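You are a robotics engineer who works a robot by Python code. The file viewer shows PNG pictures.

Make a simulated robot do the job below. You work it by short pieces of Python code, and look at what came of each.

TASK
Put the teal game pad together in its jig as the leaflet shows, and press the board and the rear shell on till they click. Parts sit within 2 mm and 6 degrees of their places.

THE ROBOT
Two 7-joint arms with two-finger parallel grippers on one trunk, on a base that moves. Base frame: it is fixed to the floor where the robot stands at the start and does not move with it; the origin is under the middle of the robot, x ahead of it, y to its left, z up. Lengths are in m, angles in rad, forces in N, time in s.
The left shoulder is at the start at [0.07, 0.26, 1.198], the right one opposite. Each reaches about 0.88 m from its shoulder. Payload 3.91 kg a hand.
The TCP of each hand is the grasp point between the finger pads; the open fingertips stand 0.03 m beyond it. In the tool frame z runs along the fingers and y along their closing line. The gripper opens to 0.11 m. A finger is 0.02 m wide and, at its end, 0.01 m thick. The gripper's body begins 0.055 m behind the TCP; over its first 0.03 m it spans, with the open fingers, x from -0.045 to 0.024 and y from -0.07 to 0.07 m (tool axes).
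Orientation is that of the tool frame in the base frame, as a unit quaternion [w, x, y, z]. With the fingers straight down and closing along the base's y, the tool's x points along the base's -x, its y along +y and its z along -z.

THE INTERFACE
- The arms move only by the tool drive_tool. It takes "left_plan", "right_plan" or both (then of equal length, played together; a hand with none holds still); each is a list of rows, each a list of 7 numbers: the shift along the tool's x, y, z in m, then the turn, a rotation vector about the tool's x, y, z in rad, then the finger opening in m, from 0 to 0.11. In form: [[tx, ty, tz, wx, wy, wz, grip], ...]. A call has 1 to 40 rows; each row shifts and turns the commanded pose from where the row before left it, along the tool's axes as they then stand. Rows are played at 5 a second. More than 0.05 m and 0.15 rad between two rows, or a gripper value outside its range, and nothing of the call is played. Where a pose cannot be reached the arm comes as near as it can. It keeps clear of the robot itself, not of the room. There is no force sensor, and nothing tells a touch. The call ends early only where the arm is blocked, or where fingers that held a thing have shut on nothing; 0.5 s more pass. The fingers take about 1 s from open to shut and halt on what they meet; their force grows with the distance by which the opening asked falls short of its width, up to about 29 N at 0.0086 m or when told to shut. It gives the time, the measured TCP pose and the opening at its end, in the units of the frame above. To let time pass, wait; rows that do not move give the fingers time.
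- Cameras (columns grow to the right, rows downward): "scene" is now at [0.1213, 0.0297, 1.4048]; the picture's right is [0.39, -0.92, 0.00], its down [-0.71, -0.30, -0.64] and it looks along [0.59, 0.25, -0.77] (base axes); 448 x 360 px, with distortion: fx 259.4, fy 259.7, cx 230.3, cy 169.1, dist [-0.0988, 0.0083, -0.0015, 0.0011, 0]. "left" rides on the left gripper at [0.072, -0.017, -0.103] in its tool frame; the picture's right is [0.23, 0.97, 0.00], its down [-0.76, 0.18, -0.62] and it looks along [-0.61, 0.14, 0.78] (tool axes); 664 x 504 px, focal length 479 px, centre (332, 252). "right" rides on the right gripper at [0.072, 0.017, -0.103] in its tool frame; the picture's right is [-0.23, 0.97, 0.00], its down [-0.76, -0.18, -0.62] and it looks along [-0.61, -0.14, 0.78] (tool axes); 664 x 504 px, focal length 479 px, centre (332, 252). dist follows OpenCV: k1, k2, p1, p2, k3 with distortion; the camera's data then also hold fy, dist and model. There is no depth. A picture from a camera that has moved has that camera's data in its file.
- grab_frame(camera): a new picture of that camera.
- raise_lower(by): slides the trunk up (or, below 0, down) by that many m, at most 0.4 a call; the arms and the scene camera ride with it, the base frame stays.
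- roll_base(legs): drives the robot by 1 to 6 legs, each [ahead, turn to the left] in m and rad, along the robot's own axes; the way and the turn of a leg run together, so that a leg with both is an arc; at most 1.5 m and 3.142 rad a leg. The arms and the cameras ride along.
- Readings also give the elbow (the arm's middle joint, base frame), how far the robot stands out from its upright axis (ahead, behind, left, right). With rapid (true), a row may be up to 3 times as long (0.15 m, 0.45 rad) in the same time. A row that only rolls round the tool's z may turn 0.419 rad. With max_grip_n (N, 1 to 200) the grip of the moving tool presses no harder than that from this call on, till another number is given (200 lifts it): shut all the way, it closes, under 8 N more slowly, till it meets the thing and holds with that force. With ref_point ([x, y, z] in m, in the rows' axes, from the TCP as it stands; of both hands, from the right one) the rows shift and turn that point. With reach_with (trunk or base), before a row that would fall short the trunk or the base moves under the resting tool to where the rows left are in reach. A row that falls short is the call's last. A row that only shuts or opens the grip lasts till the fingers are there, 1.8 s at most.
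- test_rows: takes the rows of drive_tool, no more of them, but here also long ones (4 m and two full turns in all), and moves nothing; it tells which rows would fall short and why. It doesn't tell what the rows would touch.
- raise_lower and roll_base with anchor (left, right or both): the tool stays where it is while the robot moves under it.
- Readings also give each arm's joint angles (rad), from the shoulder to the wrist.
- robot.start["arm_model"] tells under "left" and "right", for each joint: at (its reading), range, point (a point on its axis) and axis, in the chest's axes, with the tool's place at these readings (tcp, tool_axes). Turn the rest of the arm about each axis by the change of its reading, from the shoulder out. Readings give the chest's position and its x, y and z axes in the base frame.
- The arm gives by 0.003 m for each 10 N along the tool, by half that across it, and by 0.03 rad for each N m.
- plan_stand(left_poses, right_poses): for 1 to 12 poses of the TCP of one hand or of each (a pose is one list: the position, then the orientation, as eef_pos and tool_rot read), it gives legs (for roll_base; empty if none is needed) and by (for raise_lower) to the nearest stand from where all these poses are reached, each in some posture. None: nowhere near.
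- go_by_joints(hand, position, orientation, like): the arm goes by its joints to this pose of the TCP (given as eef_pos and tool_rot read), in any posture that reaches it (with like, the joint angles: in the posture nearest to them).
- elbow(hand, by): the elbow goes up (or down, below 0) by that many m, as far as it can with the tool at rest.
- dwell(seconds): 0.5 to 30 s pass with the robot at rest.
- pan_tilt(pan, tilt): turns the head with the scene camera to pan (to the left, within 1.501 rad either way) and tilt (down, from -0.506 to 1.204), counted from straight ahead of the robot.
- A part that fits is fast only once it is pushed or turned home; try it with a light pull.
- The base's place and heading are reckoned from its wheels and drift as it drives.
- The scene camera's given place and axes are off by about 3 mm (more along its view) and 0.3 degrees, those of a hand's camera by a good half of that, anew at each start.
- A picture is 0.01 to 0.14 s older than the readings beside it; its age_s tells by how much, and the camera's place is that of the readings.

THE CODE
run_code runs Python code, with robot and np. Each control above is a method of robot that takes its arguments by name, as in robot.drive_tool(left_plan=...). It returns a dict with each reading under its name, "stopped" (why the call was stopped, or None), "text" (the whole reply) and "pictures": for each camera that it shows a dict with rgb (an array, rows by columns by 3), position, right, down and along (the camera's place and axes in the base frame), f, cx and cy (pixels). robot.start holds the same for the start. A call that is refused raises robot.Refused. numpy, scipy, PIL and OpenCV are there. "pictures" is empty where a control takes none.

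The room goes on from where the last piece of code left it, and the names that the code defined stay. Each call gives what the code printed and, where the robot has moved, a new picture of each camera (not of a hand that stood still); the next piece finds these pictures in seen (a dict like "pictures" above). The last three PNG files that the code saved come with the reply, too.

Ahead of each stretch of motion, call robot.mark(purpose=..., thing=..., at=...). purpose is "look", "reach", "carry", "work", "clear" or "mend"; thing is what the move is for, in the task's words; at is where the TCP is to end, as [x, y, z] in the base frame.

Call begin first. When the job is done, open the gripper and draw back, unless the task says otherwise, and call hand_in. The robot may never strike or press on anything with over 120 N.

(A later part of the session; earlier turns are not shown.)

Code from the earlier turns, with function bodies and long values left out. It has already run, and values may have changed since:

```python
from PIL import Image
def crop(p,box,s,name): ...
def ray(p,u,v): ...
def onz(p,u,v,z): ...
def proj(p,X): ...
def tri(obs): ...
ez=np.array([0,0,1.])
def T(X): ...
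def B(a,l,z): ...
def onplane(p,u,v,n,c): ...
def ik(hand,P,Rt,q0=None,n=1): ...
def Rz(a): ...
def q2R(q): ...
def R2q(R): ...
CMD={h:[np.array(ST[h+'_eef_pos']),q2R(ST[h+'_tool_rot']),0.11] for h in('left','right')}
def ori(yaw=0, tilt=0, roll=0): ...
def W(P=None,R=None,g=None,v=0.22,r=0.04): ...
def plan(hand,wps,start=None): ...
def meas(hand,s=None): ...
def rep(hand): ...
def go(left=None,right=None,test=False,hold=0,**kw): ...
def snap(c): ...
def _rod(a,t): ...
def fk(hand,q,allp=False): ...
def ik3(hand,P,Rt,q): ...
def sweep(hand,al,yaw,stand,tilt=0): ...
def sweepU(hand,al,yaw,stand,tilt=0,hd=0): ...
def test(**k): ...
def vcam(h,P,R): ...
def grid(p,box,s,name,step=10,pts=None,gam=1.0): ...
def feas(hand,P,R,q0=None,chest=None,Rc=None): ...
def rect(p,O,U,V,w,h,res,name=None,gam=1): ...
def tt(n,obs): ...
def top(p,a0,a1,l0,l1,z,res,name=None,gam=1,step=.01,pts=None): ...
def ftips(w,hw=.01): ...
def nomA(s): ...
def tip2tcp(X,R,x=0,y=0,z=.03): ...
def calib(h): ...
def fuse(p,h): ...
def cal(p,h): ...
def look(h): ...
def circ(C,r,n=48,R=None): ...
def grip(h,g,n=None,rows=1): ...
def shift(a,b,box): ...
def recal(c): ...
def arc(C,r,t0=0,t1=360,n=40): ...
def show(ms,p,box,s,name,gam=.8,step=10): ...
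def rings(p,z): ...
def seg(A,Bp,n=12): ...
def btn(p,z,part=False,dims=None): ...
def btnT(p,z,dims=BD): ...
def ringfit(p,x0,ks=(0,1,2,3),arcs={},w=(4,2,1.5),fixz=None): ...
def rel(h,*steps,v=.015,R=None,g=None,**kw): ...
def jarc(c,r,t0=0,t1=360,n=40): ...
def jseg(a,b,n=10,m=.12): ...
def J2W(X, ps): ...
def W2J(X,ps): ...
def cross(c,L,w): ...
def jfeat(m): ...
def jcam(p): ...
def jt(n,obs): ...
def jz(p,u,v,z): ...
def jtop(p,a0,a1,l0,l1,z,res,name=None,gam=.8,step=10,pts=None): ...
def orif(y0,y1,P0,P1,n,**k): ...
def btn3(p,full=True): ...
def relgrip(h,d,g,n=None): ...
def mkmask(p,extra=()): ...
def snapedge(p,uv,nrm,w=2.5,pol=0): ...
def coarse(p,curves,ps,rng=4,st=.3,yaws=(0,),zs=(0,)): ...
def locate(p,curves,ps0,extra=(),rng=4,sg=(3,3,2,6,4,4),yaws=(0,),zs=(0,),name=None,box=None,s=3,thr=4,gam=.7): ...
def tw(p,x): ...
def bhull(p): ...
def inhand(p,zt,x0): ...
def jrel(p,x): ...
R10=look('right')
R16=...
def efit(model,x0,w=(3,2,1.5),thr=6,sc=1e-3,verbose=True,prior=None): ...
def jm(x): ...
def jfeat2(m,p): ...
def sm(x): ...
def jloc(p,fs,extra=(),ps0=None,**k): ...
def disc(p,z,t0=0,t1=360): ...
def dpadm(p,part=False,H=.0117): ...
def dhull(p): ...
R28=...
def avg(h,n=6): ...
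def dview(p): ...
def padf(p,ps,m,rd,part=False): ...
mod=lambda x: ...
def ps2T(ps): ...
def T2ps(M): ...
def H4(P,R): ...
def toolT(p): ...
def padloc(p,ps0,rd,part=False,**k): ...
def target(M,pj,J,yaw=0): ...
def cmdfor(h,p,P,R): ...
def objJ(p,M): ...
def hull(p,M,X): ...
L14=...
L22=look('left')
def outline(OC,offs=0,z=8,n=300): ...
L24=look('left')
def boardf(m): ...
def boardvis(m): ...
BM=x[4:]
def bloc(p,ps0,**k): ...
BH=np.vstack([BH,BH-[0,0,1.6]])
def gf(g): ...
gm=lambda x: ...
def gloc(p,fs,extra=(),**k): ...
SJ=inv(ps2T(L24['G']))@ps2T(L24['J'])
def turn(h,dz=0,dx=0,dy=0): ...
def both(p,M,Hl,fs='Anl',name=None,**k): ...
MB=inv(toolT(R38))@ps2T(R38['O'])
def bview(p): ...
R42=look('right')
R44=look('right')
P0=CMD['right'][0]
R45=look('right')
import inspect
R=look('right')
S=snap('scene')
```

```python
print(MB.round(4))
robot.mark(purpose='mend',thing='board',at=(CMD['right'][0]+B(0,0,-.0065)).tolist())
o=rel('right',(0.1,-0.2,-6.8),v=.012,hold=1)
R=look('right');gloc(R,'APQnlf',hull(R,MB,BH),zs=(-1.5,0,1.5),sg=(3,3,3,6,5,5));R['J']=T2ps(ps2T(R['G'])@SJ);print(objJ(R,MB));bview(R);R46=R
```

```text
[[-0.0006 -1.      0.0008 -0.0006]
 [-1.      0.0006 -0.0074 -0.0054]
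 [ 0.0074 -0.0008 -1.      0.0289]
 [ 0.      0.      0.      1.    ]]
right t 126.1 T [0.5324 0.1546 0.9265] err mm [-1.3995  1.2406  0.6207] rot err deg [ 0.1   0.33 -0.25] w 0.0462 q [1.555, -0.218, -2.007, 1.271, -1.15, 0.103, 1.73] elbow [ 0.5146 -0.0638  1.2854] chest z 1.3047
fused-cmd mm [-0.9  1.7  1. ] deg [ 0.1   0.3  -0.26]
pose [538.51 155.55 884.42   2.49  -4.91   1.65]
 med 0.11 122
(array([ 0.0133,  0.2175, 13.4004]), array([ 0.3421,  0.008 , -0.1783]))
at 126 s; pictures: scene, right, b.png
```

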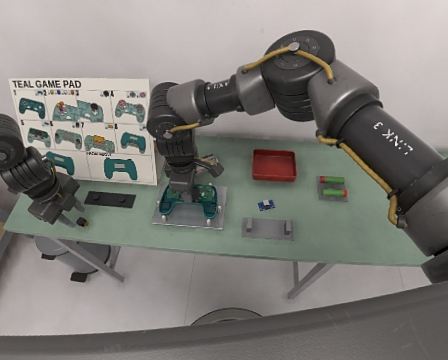

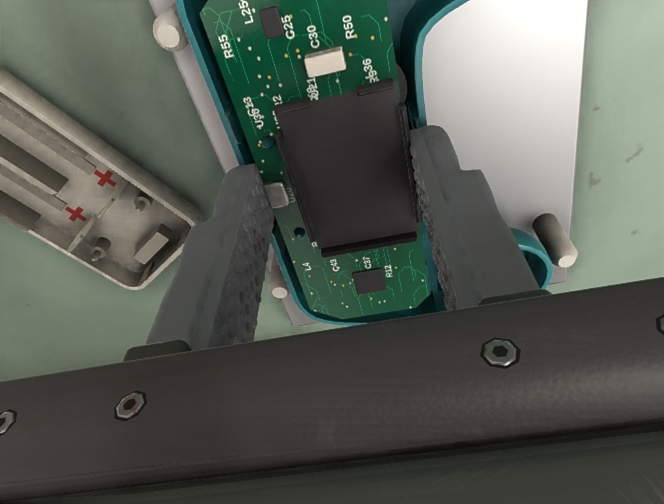

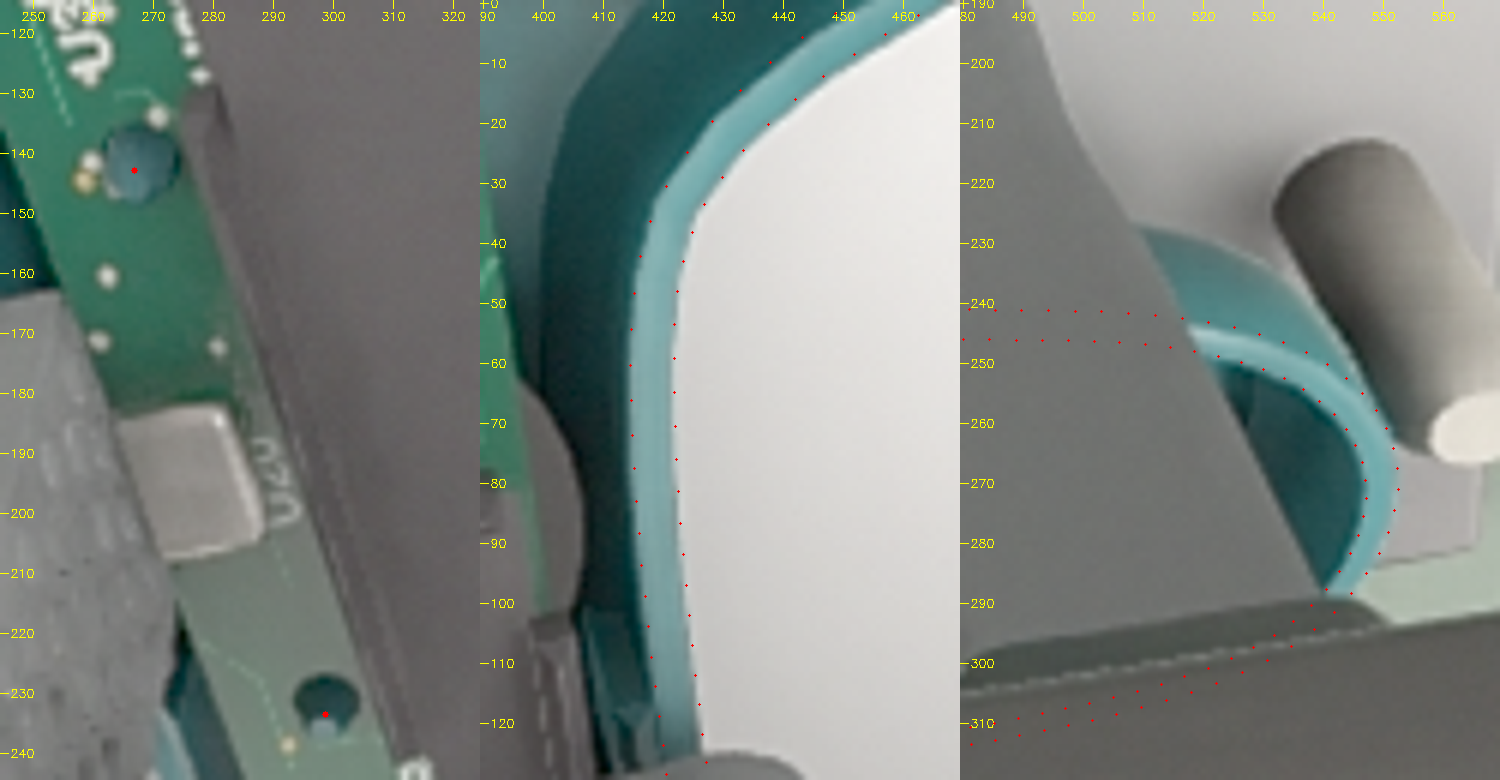

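```python
robot.mark(purpose='work',thing='board',at=(CMD['right'][0]+B(0,0,-.002)).tolist())
o=rel('right',(0,0,-11.5),v=.012,hold=2)
R=look('right');gloc(R,'APQnlf',hull(R,MB,BH),zs=(-1.5,0,1.5),sg=(3,3,3,6,5,5));R['J']=T2ps(ps2T(R['G'])@SJ);print(objJ(R,MB));bview(R);R47=R
for n,bx in dict(board=(250,10,380,110),rim=(400,0,460,60),handle=(526,248,548,282),peg=(150,10,182,55)).items():print(n,shift(R46,R47,bx))
```

```text
right t 127.8 T [0.5336 0.1557 0.9266] err mm [-0.2423  2.3635 12.2207] rot err deg [ 0.24  0.72 -0.25] w 0.0462 q [1.548, -0.218, -2.007, 1.251, -1.148, 0.117, 1.712] elbow [ 0.5161 -0.0627  1.2792] chest z 1.3044
fused-cmd mm [ 0.1  2.1 13.2] deg [ 0.2   0.72 -0.18]
pose [539.38 155.83 885.92   2.27  -5.28  -0.11]
 med 0.12 123
(array([-0.0001,  0.3554, 12.5627]), array([ 0.4622,  0.5296, -0.0817]))
board (array([ 0.1693, -0.0044], dtype=float32), 0.999)
rim (array([0.221 , 0.1962], dtype=float32), 0.996)
handle (array([-0.4289,  0.0779], dtype=float32), 0.982)
peg (array([-1.5467,  0.4465], dtype=float32), 0.976)
at 128 s; pictures: scene, b.png
```

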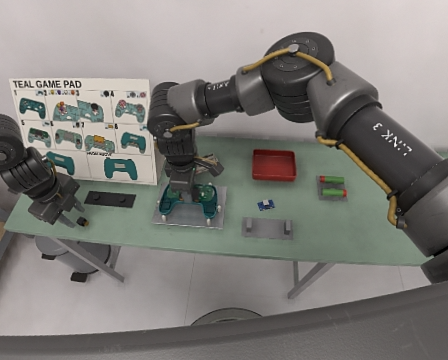

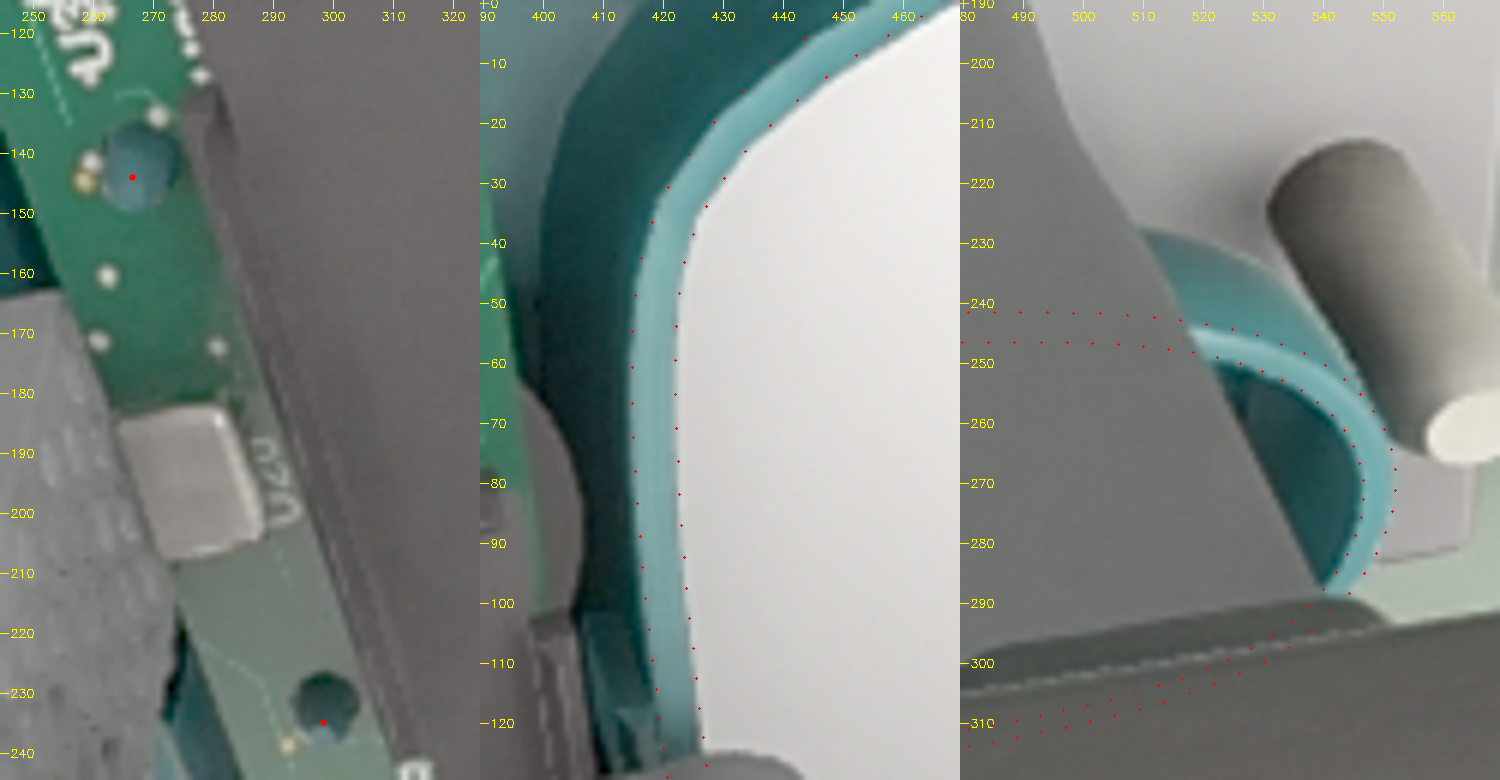

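```python
o=rel('right',(0,0,15.5),v=.015,hold=1)
R=look('right');gloc(R,'APQnlf',hull(R,MB,BH),zs=(-1.5,0,1.5),sg=(3,3,3,6,5,5));R['J']=T2ps(ps2T(R['G'])@SJ);print(objJ(R,MB));bview(R);R48=R
for n,bx in dict(board=(250,10,380,110),rim=(400,0,460,60),handle=(526,248,548,282),peg=(150,10,182,55)).items():print(n,shift(R47,R48,bx))
```

```text
right t 129.5 T [0.5334 0.1547 0.9293] err mm [-0.4238  1.375  -0.5793] rot err deg [ 0.1   0.33 -0.18] w 0.0462 q [1.557, -0.215, -1.997, 1.276, -1.159, 0.101, 1.731] elbow [ 0.5148 -0.0624  1.2864] chest z 1.3042
fused-cmd mm [-0.2  1.7  0.2] deg [ 0.11  0.26 -0.23]
pose [539.21 155.62 884.75   2.7   -5.28   1.67]
 med 0.08 125
(array([ 0.004 ,  0.1122, 16.227 ]), array([ 0.3694, -0.0329, -0.1569]))
board (array([ 0.0514, -0.0021], dtype=float32), 1.0)
rim (array([-1.6419, -3.1156], dtype=float32), 0.999)
handle (array([-2.4316, -4.8424], dtype=float32), 0.984)
peg (array([ 4.613 , -2.9388], dtype=float32), 0.985)
at 130 s; pictures: scene, right, b.png
```

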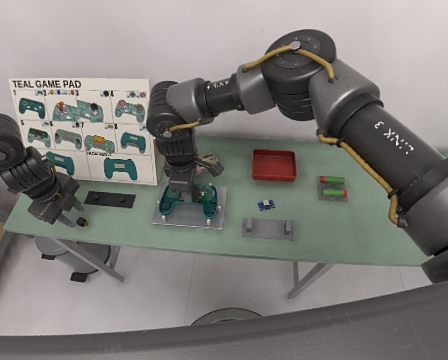

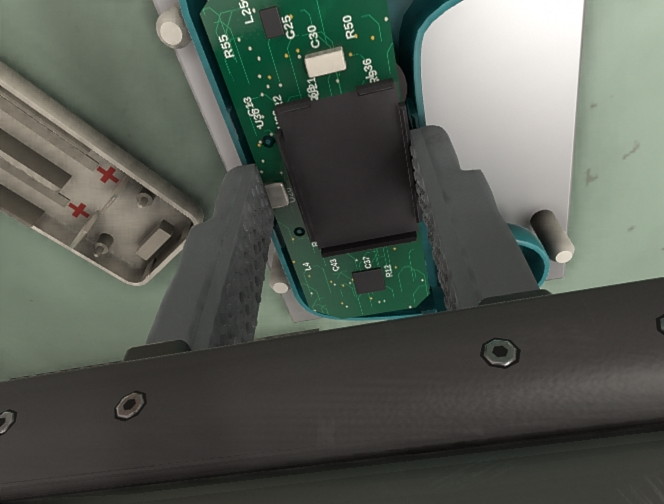

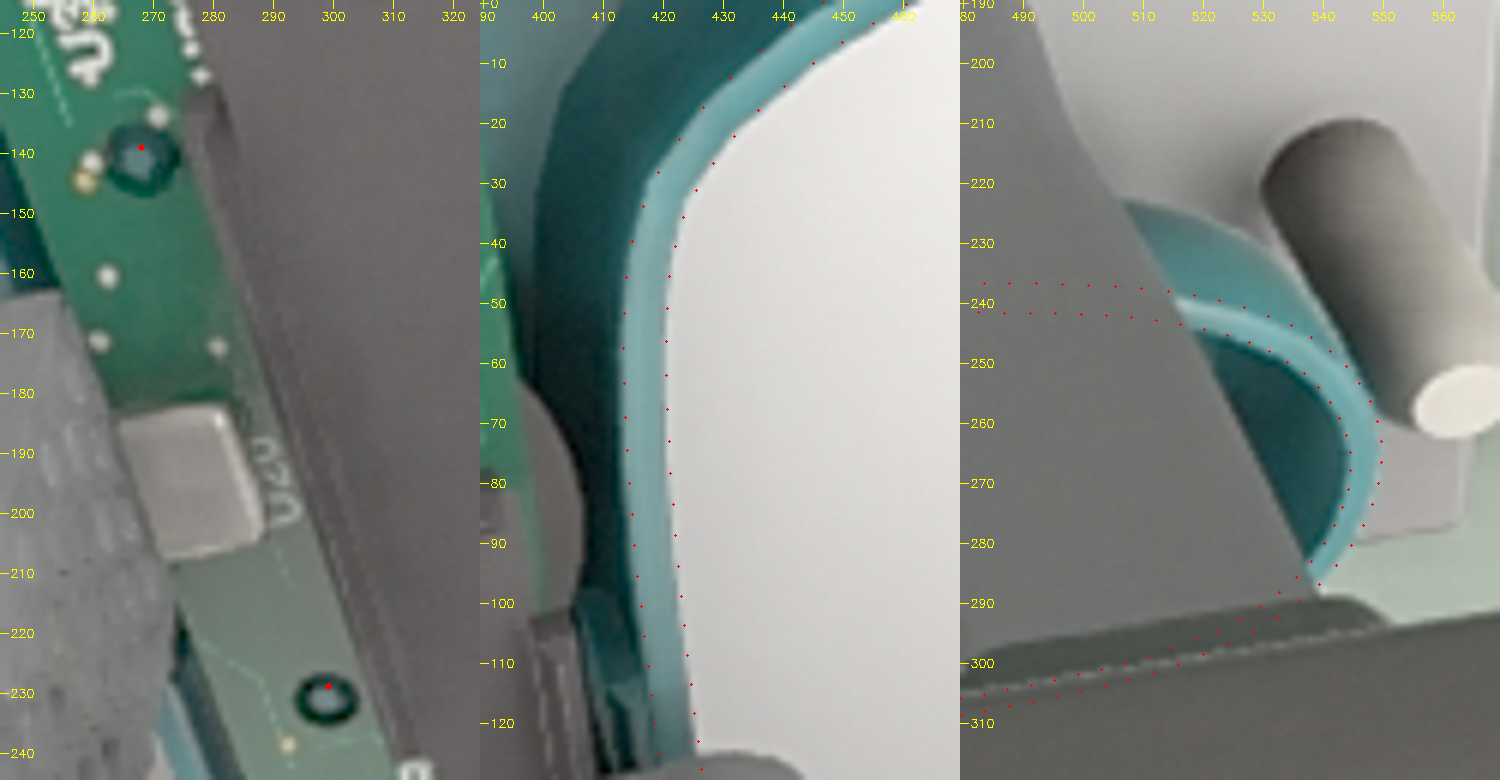

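```python
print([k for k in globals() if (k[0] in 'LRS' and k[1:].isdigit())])
for k in ['L22','L24','R16','R28','L14']:
    p=globals()[k];print(k,T(p['position']).round(3),T(p['along']).round(2),'J' in p)
up=lambda p,s=2:np.array(Image.fromarray((255*(p['rgb']/255.)**.6).astype(np.uint8)).resize((664*s,504*s),Image.LANCZOS))
Image.fromarray(up(L24)).save('a.png');Image.fromarray(up(R28)).save('b.png');Image.fromarray(up(L22)).save('c.png')
```

```text
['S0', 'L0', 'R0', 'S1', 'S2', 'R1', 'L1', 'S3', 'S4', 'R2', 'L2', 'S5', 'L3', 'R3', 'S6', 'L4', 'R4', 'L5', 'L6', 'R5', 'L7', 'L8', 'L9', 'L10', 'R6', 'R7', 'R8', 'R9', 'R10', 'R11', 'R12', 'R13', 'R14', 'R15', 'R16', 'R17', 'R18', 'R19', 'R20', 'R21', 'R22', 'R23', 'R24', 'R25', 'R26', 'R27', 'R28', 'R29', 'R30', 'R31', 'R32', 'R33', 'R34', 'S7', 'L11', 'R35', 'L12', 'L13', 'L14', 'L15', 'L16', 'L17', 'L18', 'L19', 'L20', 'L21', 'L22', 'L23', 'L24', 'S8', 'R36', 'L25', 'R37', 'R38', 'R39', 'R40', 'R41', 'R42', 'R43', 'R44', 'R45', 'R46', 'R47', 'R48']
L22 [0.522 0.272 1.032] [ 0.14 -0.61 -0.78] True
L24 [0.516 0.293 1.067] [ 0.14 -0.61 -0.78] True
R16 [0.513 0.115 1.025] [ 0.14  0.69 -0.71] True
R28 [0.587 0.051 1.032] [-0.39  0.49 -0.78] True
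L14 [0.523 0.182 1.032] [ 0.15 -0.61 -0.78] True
at 130 s; pictures: a.png, b.png, c.png
```

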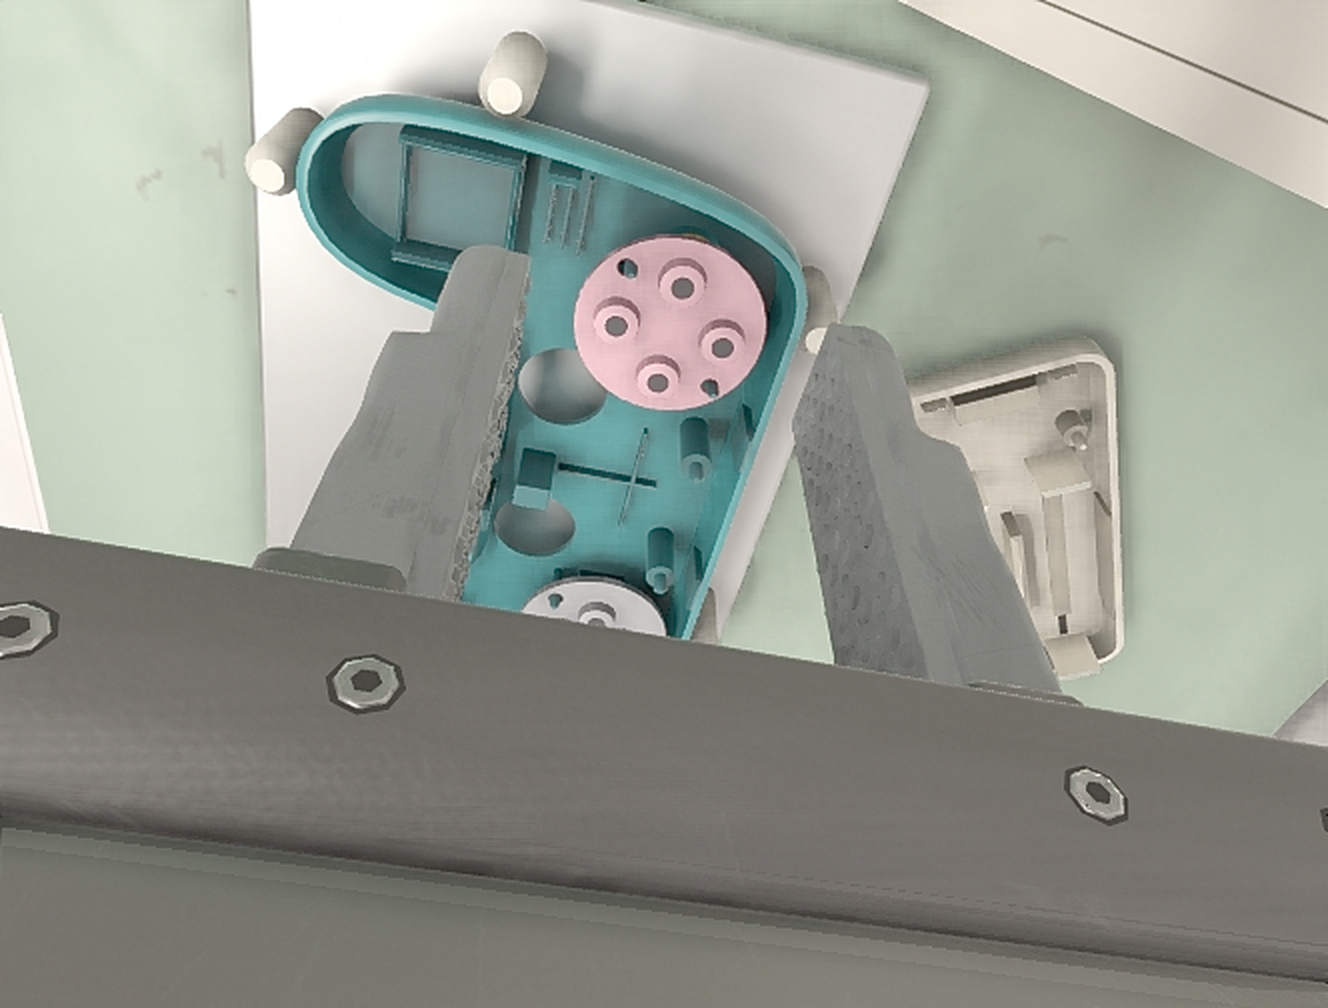

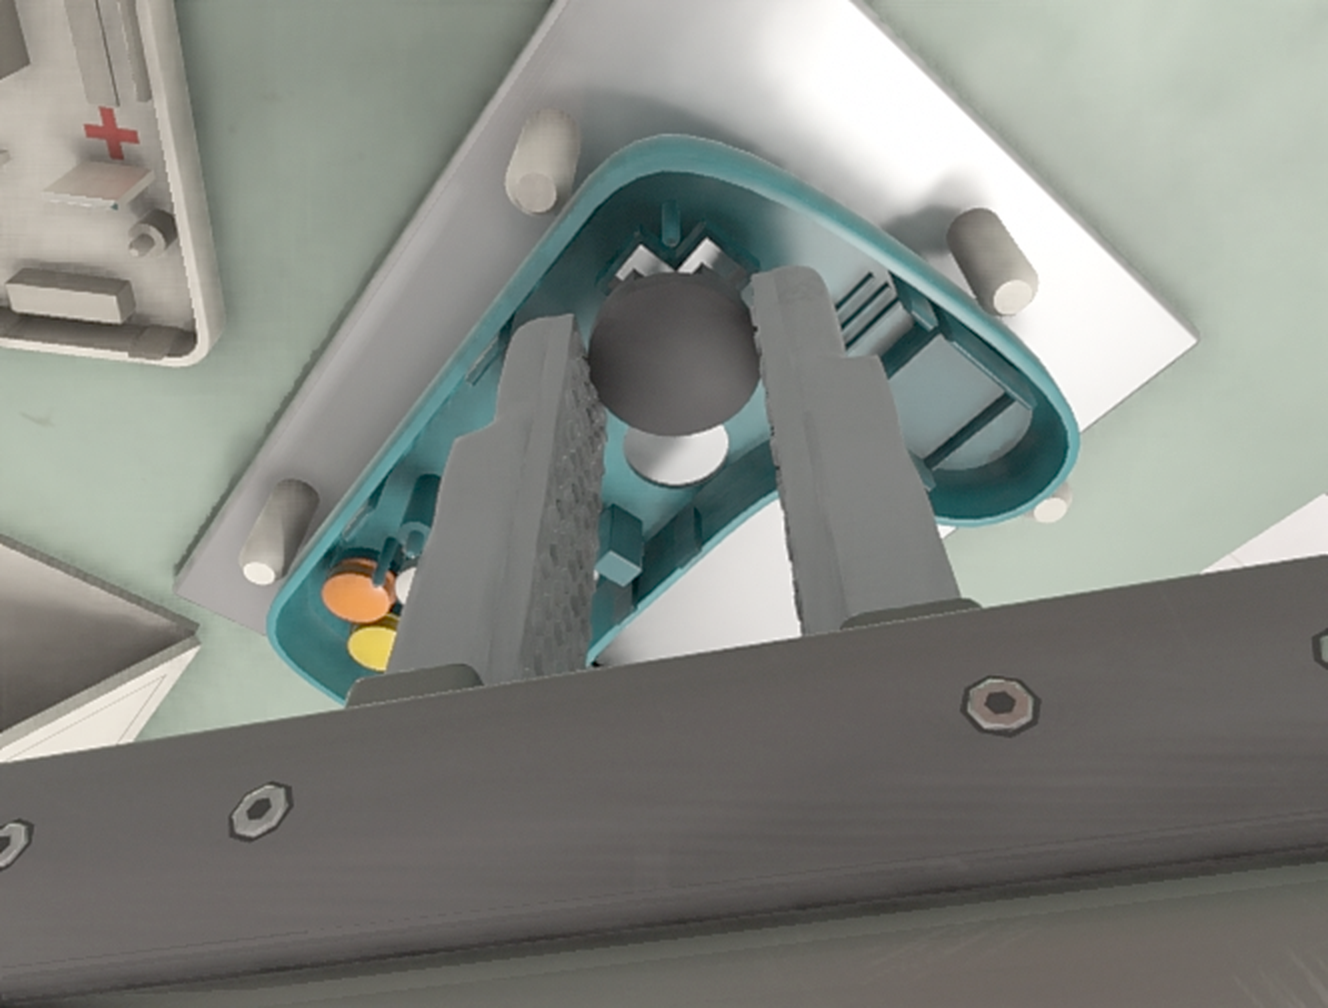

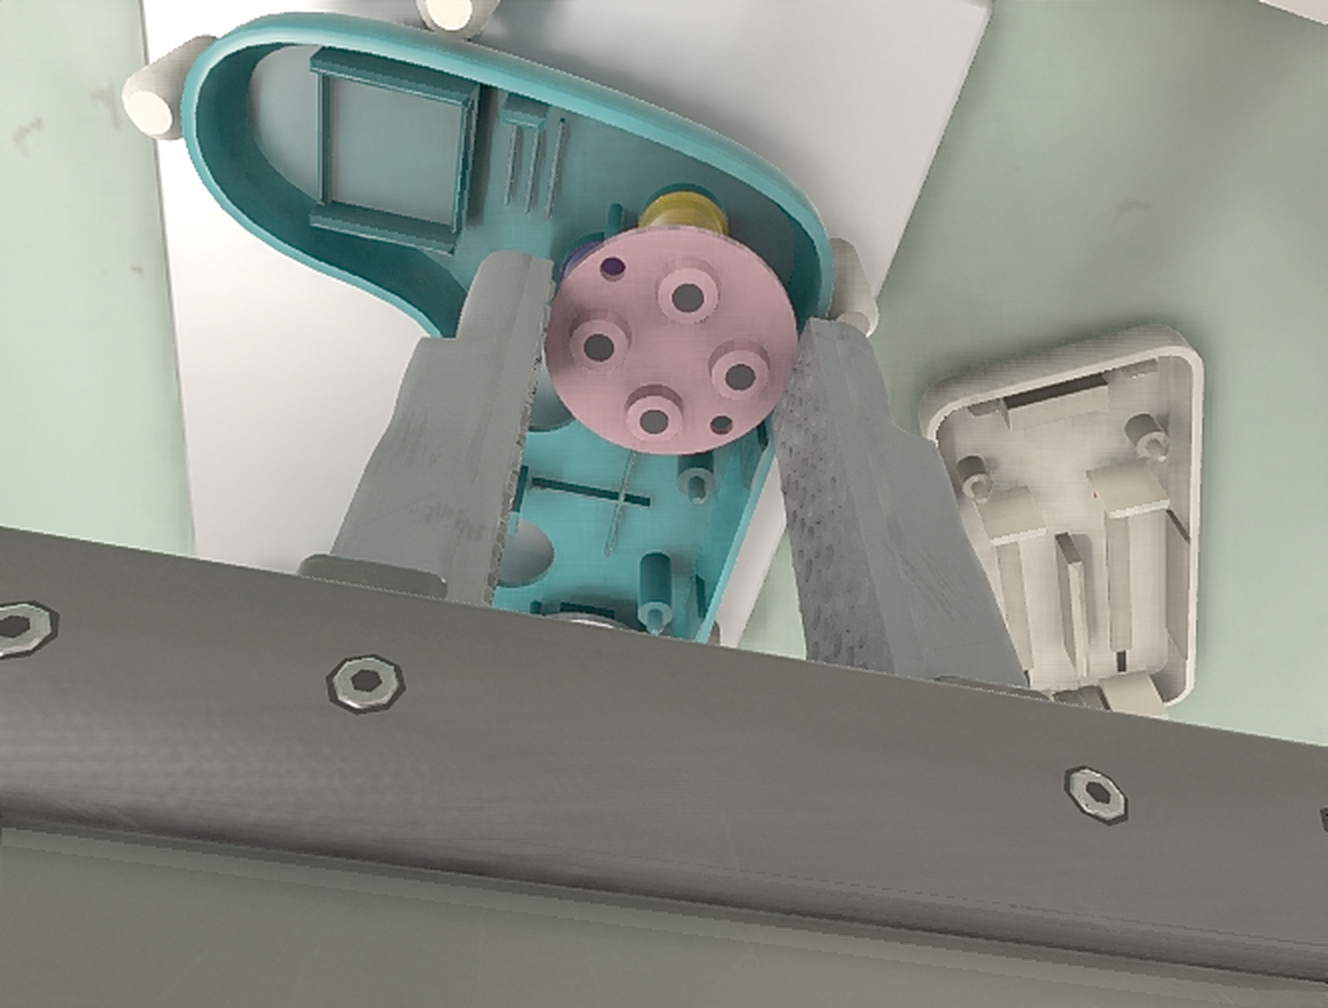

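```python
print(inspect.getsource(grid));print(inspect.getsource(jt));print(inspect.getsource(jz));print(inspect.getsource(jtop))
def circ(a,l,z,r,n=12):return [(a+r*np.cos(t),l+r*np.sin(t),z) for t in np.linspace(0,2*np.pi,n,endpoint=False)]
def around(p,X,hw=25,s=8,pts=None,gam=.6):
    u,v=proj(p,J2W([X],p['J']))[0];u=int(u);v=int(v)
    return grid(p,(u-hw,v-hw,u+hw,v+hw),s,None,pts=None if pts is None else [proj(p,J2W(pts,p['J']))],gam=gam)
rows=[]
for X,pts in [((12,17,10),circ(12,17,11,3.5)+[(12,17,16)]),((12,-17,10),circ(12,-17,11,3.5)+[(12,-17,16)]),((-24,0,8),[(-24,3,11),(-24,-3,11),(-18,3,11),(-18,-3,11)])]:
    rows.append(np.hstack([around(p,X,25,7,pts) for p in (L22,L24,L14,R16,R28)]))
Image.fromarray(np.vstack(rows)).save('a.png')
```

```text
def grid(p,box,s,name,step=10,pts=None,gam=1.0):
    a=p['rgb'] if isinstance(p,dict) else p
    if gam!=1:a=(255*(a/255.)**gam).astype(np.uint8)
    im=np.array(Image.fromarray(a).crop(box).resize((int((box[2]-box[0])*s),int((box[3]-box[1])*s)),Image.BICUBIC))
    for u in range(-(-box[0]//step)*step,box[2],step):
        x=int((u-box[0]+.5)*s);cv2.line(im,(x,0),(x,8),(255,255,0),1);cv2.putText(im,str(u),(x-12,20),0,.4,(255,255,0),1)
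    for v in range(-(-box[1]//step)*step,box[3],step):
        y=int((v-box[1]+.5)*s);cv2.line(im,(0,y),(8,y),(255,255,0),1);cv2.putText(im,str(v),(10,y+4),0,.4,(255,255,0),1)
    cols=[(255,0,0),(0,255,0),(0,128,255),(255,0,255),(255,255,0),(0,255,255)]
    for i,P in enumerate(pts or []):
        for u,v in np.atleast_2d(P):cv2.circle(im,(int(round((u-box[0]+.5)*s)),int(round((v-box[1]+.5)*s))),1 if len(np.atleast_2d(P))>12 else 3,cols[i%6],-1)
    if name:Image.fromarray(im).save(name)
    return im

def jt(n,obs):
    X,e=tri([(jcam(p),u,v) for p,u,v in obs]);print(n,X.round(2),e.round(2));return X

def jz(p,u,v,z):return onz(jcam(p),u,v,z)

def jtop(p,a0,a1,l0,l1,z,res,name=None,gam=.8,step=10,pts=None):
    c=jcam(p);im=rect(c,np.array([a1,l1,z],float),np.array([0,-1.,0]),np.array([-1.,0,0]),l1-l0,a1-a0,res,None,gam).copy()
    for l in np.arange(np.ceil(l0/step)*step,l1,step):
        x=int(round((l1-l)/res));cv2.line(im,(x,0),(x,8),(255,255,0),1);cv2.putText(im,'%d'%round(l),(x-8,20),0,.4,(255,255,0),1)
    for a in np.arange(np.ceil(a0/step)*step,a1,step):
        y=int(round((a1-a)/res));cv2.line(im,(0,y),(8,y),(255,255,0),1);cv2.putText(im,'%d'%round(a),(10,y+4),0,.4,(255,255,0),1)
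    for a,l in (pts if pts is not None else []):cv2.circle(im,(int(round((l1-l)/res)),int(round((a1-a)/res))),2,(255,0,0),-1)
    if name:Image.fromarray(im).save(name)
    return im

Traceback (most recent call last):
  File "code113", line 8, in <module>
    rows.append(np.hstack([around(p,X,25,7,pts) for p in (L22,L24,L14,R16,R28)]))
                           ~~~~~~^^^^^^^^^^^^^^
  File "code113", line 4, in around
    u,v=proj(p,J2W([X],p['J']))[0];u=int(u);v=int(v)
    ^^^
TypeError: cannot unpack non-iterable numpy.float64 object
at 130 s; pictures: none, as the robot has not moved
```

```python
def around(p,X,hw=25,s=8,pts=None,gam=.6):
    u,v=np.ravel(proj(p,J2W([X],p['J'])));u=int(u);v=int(v)
    return grid(p,(u-hw,v-hw,u+hw,v+hw),s,None,pts=None if pts is None else [proj(p,J2W(pts,p['J']))],gam=gam)
rows=[]
for X,pts in [((12,17,10),circ(12,17,11,3.5)+[(12,17,16)]),((12,-17,10),circ(12,-17,11,3.5)+[(12,-17,16)]),((-24,0,8),[(-24,3,11),(-24,-3,11),(-18,3,11),(-18,-3,11)])]:
    rows.append(np.hstack([around(p,X,25,7,pts) for p in (L22,L24,L14,R16,R28)]))
Image.fromarray(np.vstack(rows)).save('a.png')
```

```text
at 130 s; pictures: a.png
```

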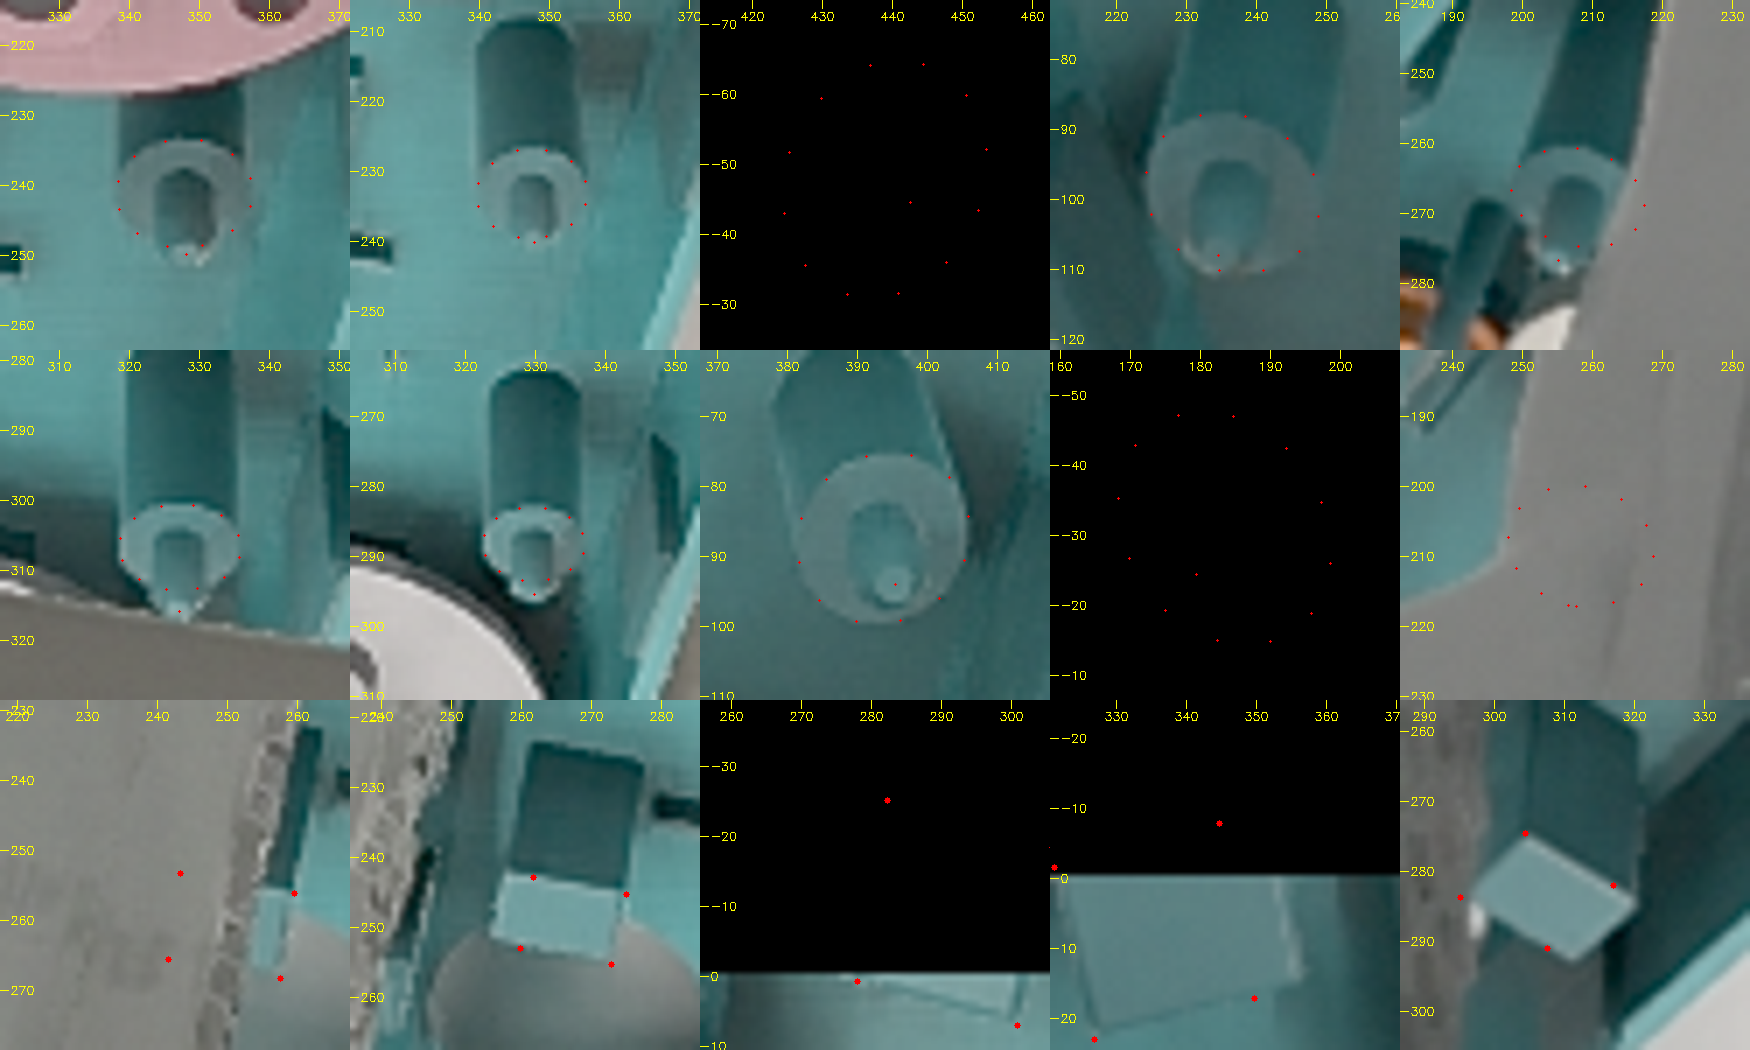

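```python
robot.mark(purpose='mend',thing='board',at=(CMD['right'][0]+B(0,0,.003)).tolist())
o=rel('right',(0,0,16),(0,0,-13),v=.03,hold=1)
R=look('right');gloc(R,'APQnlf',hull(R,MB,BH),zs=(-1.5,0,1.5),sg=(3,3,3,6,5,5));R['J']=T2ps(ps2T(R['G'])@SJ);print(objJ(R,MB));bview(R);R49=R
```

```text
right t 131.2 T [0.5327 0.1542 0.9336] err mm [-1.0985  0.8413  0.7207] rot err deg [ 0.1   0.33 -0.25] w 0.0462 q [1.56, -0.211, -1.988, 1.283, -1.168, 0.099, 1.731] elbow [ 0.5148 -0.0639  1.2866] chest z 1.3043
fused-cmd mm [-0.8  1.2  1.2] deg [ 0.14  0.26 -0.24]
pose [538.67 155.65 885.11   2.79  -4.13   1.55]
 med 0.1 129
(array([-0.01  , -0.3759, 19.8921]), array([ 0.3404, -0.0272, -0.1745]))
at 131 s; pictures: scene, right, b.png
```

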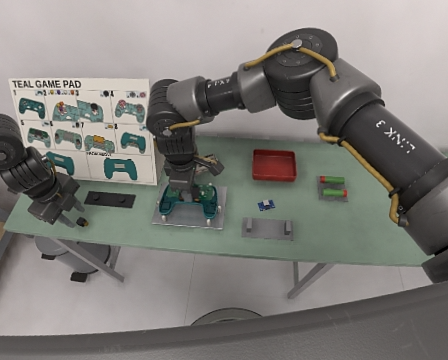

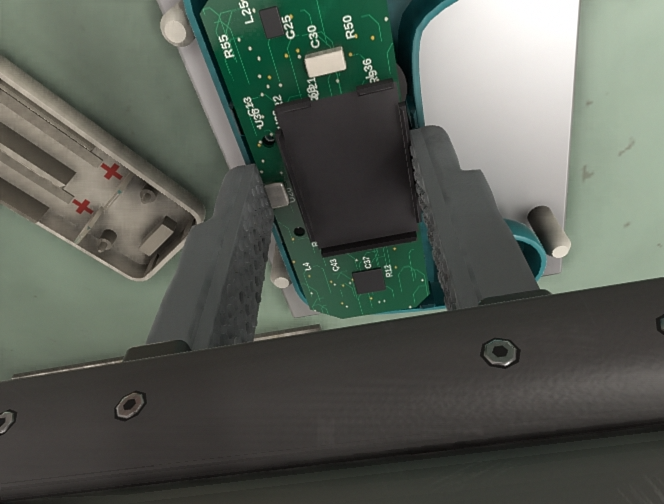

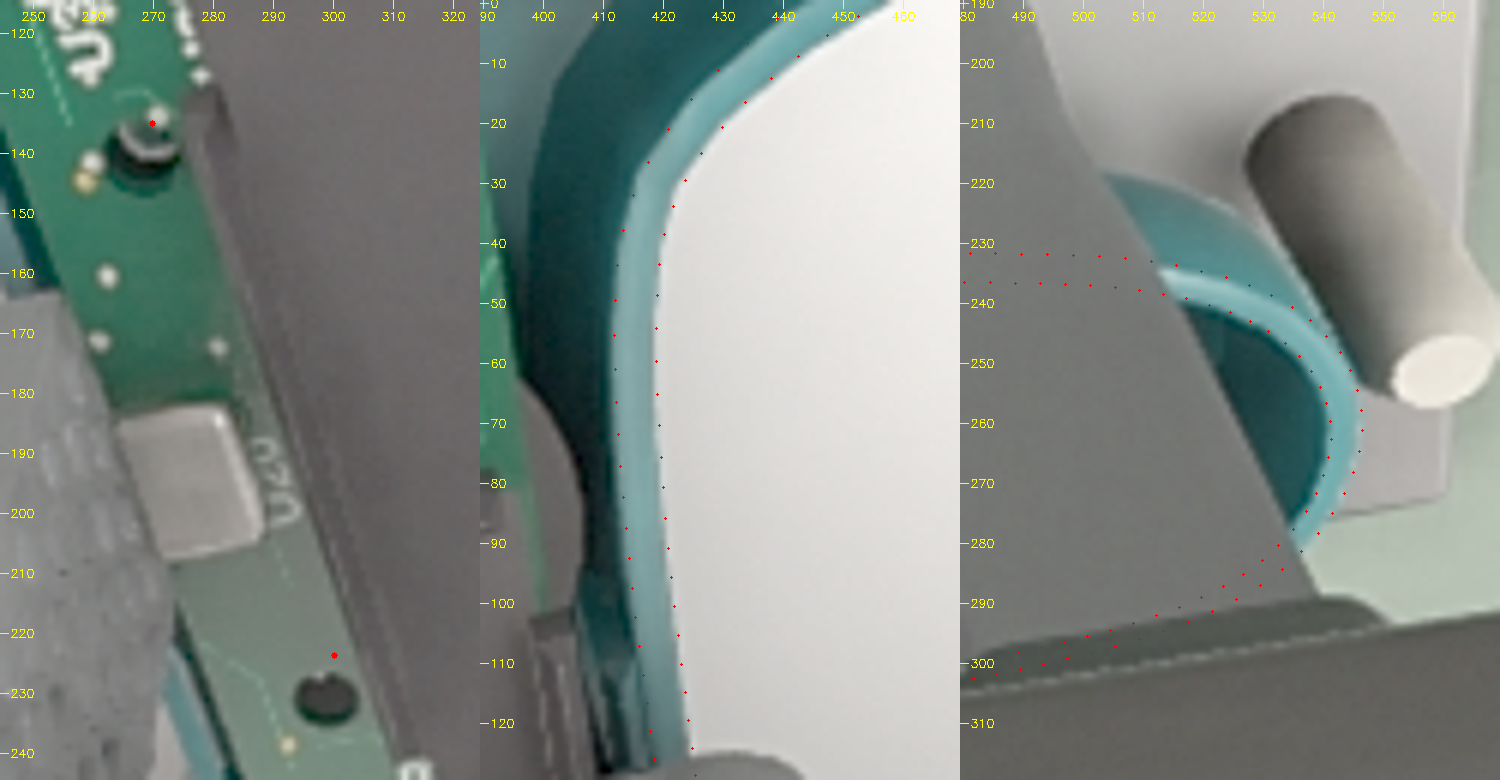

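```python
robot.mark(purpose='mend',thing='board',at=(CMD['right'][0]+B(0,0,-.0066)).tolist())
o=rel('right',(0,0.55,-2),(0,0,-4.7),v=.012,hold=1)
R=look('right');gloc(R,'APQnlf',hull(R,MB,BH),zs=(-1.5,0,1.5),sg=(3,3,3,6,5,5));R['J']=T2ps(ps2T(R['G'])@SJ);print(objJ(R,MB));bview(R);R50=R
```

```text
right t 132.3 T [0.5351 0.1555 0.9277] err mm [1.2543 1.5892 1.5207] rot err deg [ 0.1   0.33 -0.18] w 0.0462 q [1.548, -0.218, -1.997, 1.262, -1.161, 0.098, 1.721] elbow [ 0.5134 -0.0629  1.282 ] chest z 1.3043
fused-cmd mm [0.7 1.6 1.7] deg [ 0.12  0.35 -0.18]
pose [539.3  155.34 885.18   4.02  -4.41   2.31]
 med 0.11 129
(array([ 0.7634,  0.8843, 13.688 ]), array([ 0.3328,  0.0166, -0.1785]))
at 132 s; pictures: scene, right, b.png
```

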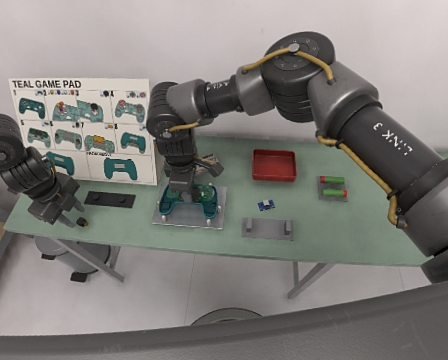

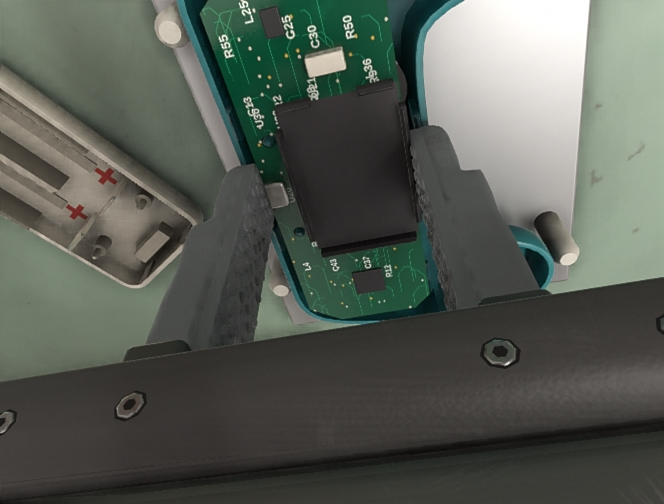

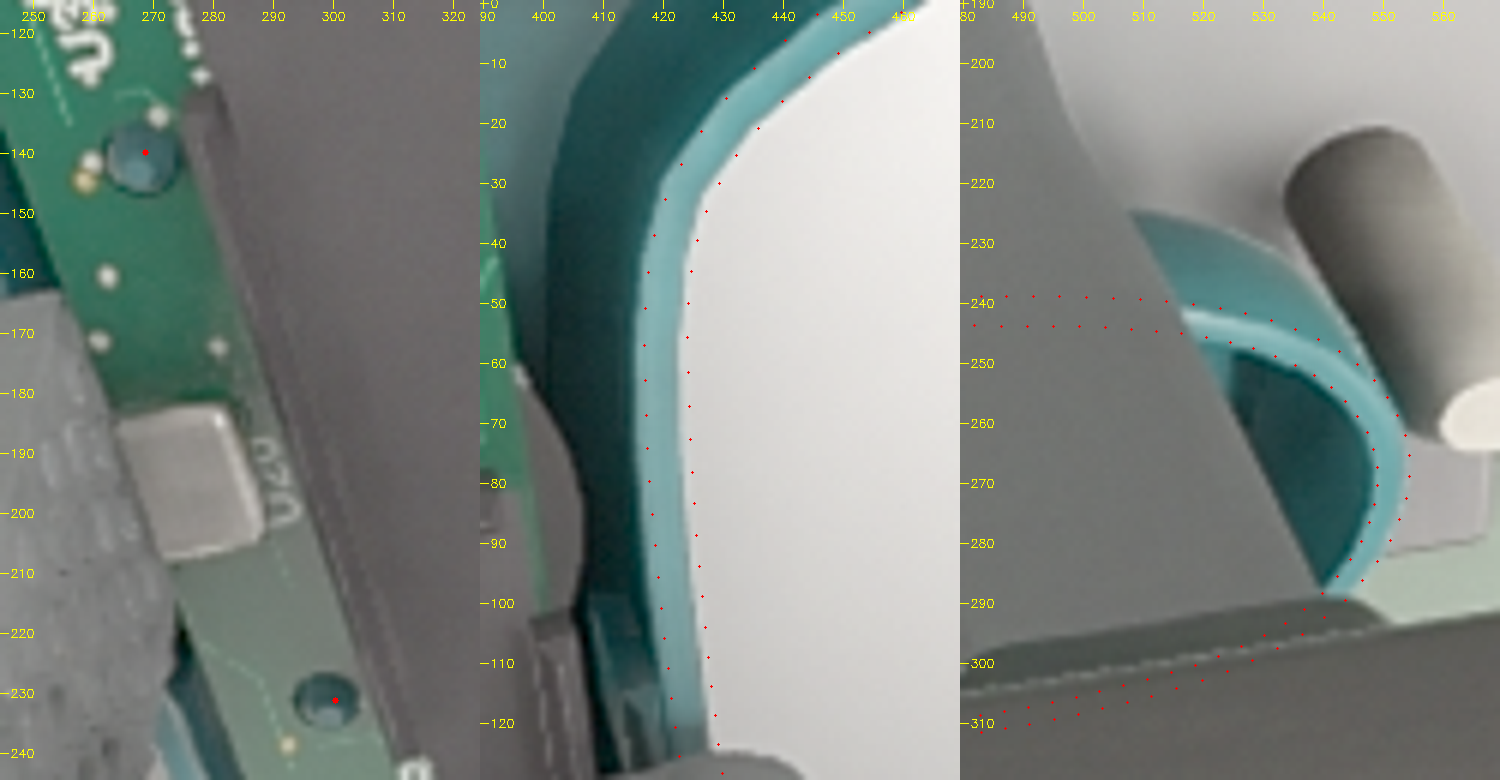

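```python
robot.mark(purpose='clear',thing='board',at=(CMD['right'][0]+B(-.002,0,.011)).tolist())
grip('right',0.054)
R51=look('right')
for n,bx in dict(board=(250,10,380,110),boardL=(310,258,410,310),rim=(400,0,460,60),handle=(526,248,548,282),peg=(150,10,182,55)).items():print(n,shift(R50,R51,bx))
R51['J']=R50['J'];bview(R51)
o=rel('right',(0,0,3),(-2.5,-0.6,8),v=.03,hold=0)
R=look('right');gloc(R,'APQnlf',hull(R,MB,BH),zs=(-1.5,0,1.5),sg=(3,3,3,6,5,5));R['J']=T2ps(ps2T(R['G'])@SJ);print(objJ(R,np.eye(4)));R52=R
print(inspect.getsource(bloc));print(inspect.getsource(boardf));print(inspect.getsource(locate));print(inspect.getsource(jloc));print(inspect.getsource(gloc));print(BM)
```

```text
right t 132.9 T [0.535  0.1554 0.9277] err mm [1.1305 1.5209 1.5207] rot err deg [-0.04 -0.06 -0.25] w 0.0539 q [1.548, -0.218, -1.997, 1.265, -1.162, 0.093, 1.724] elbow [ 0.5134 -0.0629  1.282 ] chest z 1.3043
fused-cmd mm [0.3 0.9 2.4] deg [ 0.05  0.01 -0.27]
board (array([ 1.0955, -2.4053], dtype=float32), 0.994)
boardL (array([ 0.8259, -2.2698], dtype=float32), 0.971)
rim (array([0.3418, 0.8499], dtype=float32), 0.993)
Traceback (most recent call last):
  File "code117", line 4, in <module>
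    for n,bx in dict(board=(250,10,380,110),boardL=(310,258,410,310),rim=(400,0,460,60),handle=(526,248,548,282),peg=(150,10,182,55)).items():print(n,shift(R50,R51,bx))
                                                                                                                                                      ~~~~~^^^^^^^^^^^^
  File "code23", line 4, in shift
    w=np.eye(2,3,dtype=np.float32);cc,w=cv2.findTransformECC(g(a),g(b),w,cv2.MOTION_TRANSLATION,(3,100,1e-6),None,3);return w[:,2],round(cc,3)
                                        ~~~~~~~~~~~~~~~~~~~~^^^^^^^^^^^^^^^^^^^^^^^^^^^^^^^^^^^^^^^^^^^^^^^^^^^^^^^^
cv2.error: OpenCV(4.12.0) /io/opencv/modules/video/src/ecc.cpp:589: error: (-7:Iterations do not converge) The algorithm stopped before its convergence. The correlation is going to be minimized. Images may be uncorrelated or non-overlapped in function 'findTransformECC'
at 133 s; pictures: scene, right
```

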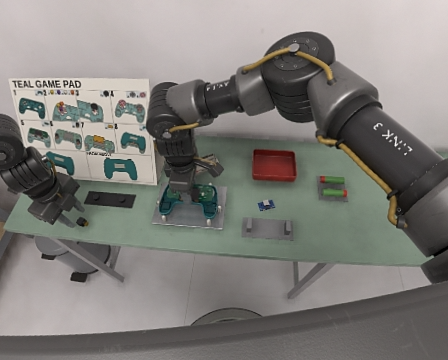

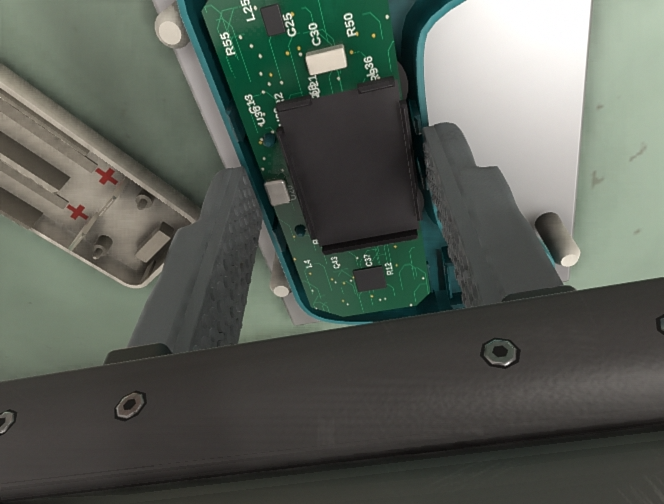

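```python
print(BM)
R51['J']=R50['J'];bview(R51)
```

```text
[ 17.9962 -28.0673  61.9531  53.8316   7.0699 -22.0048  55.976    1.94  ]
at 133 s; pictures: b.png
```

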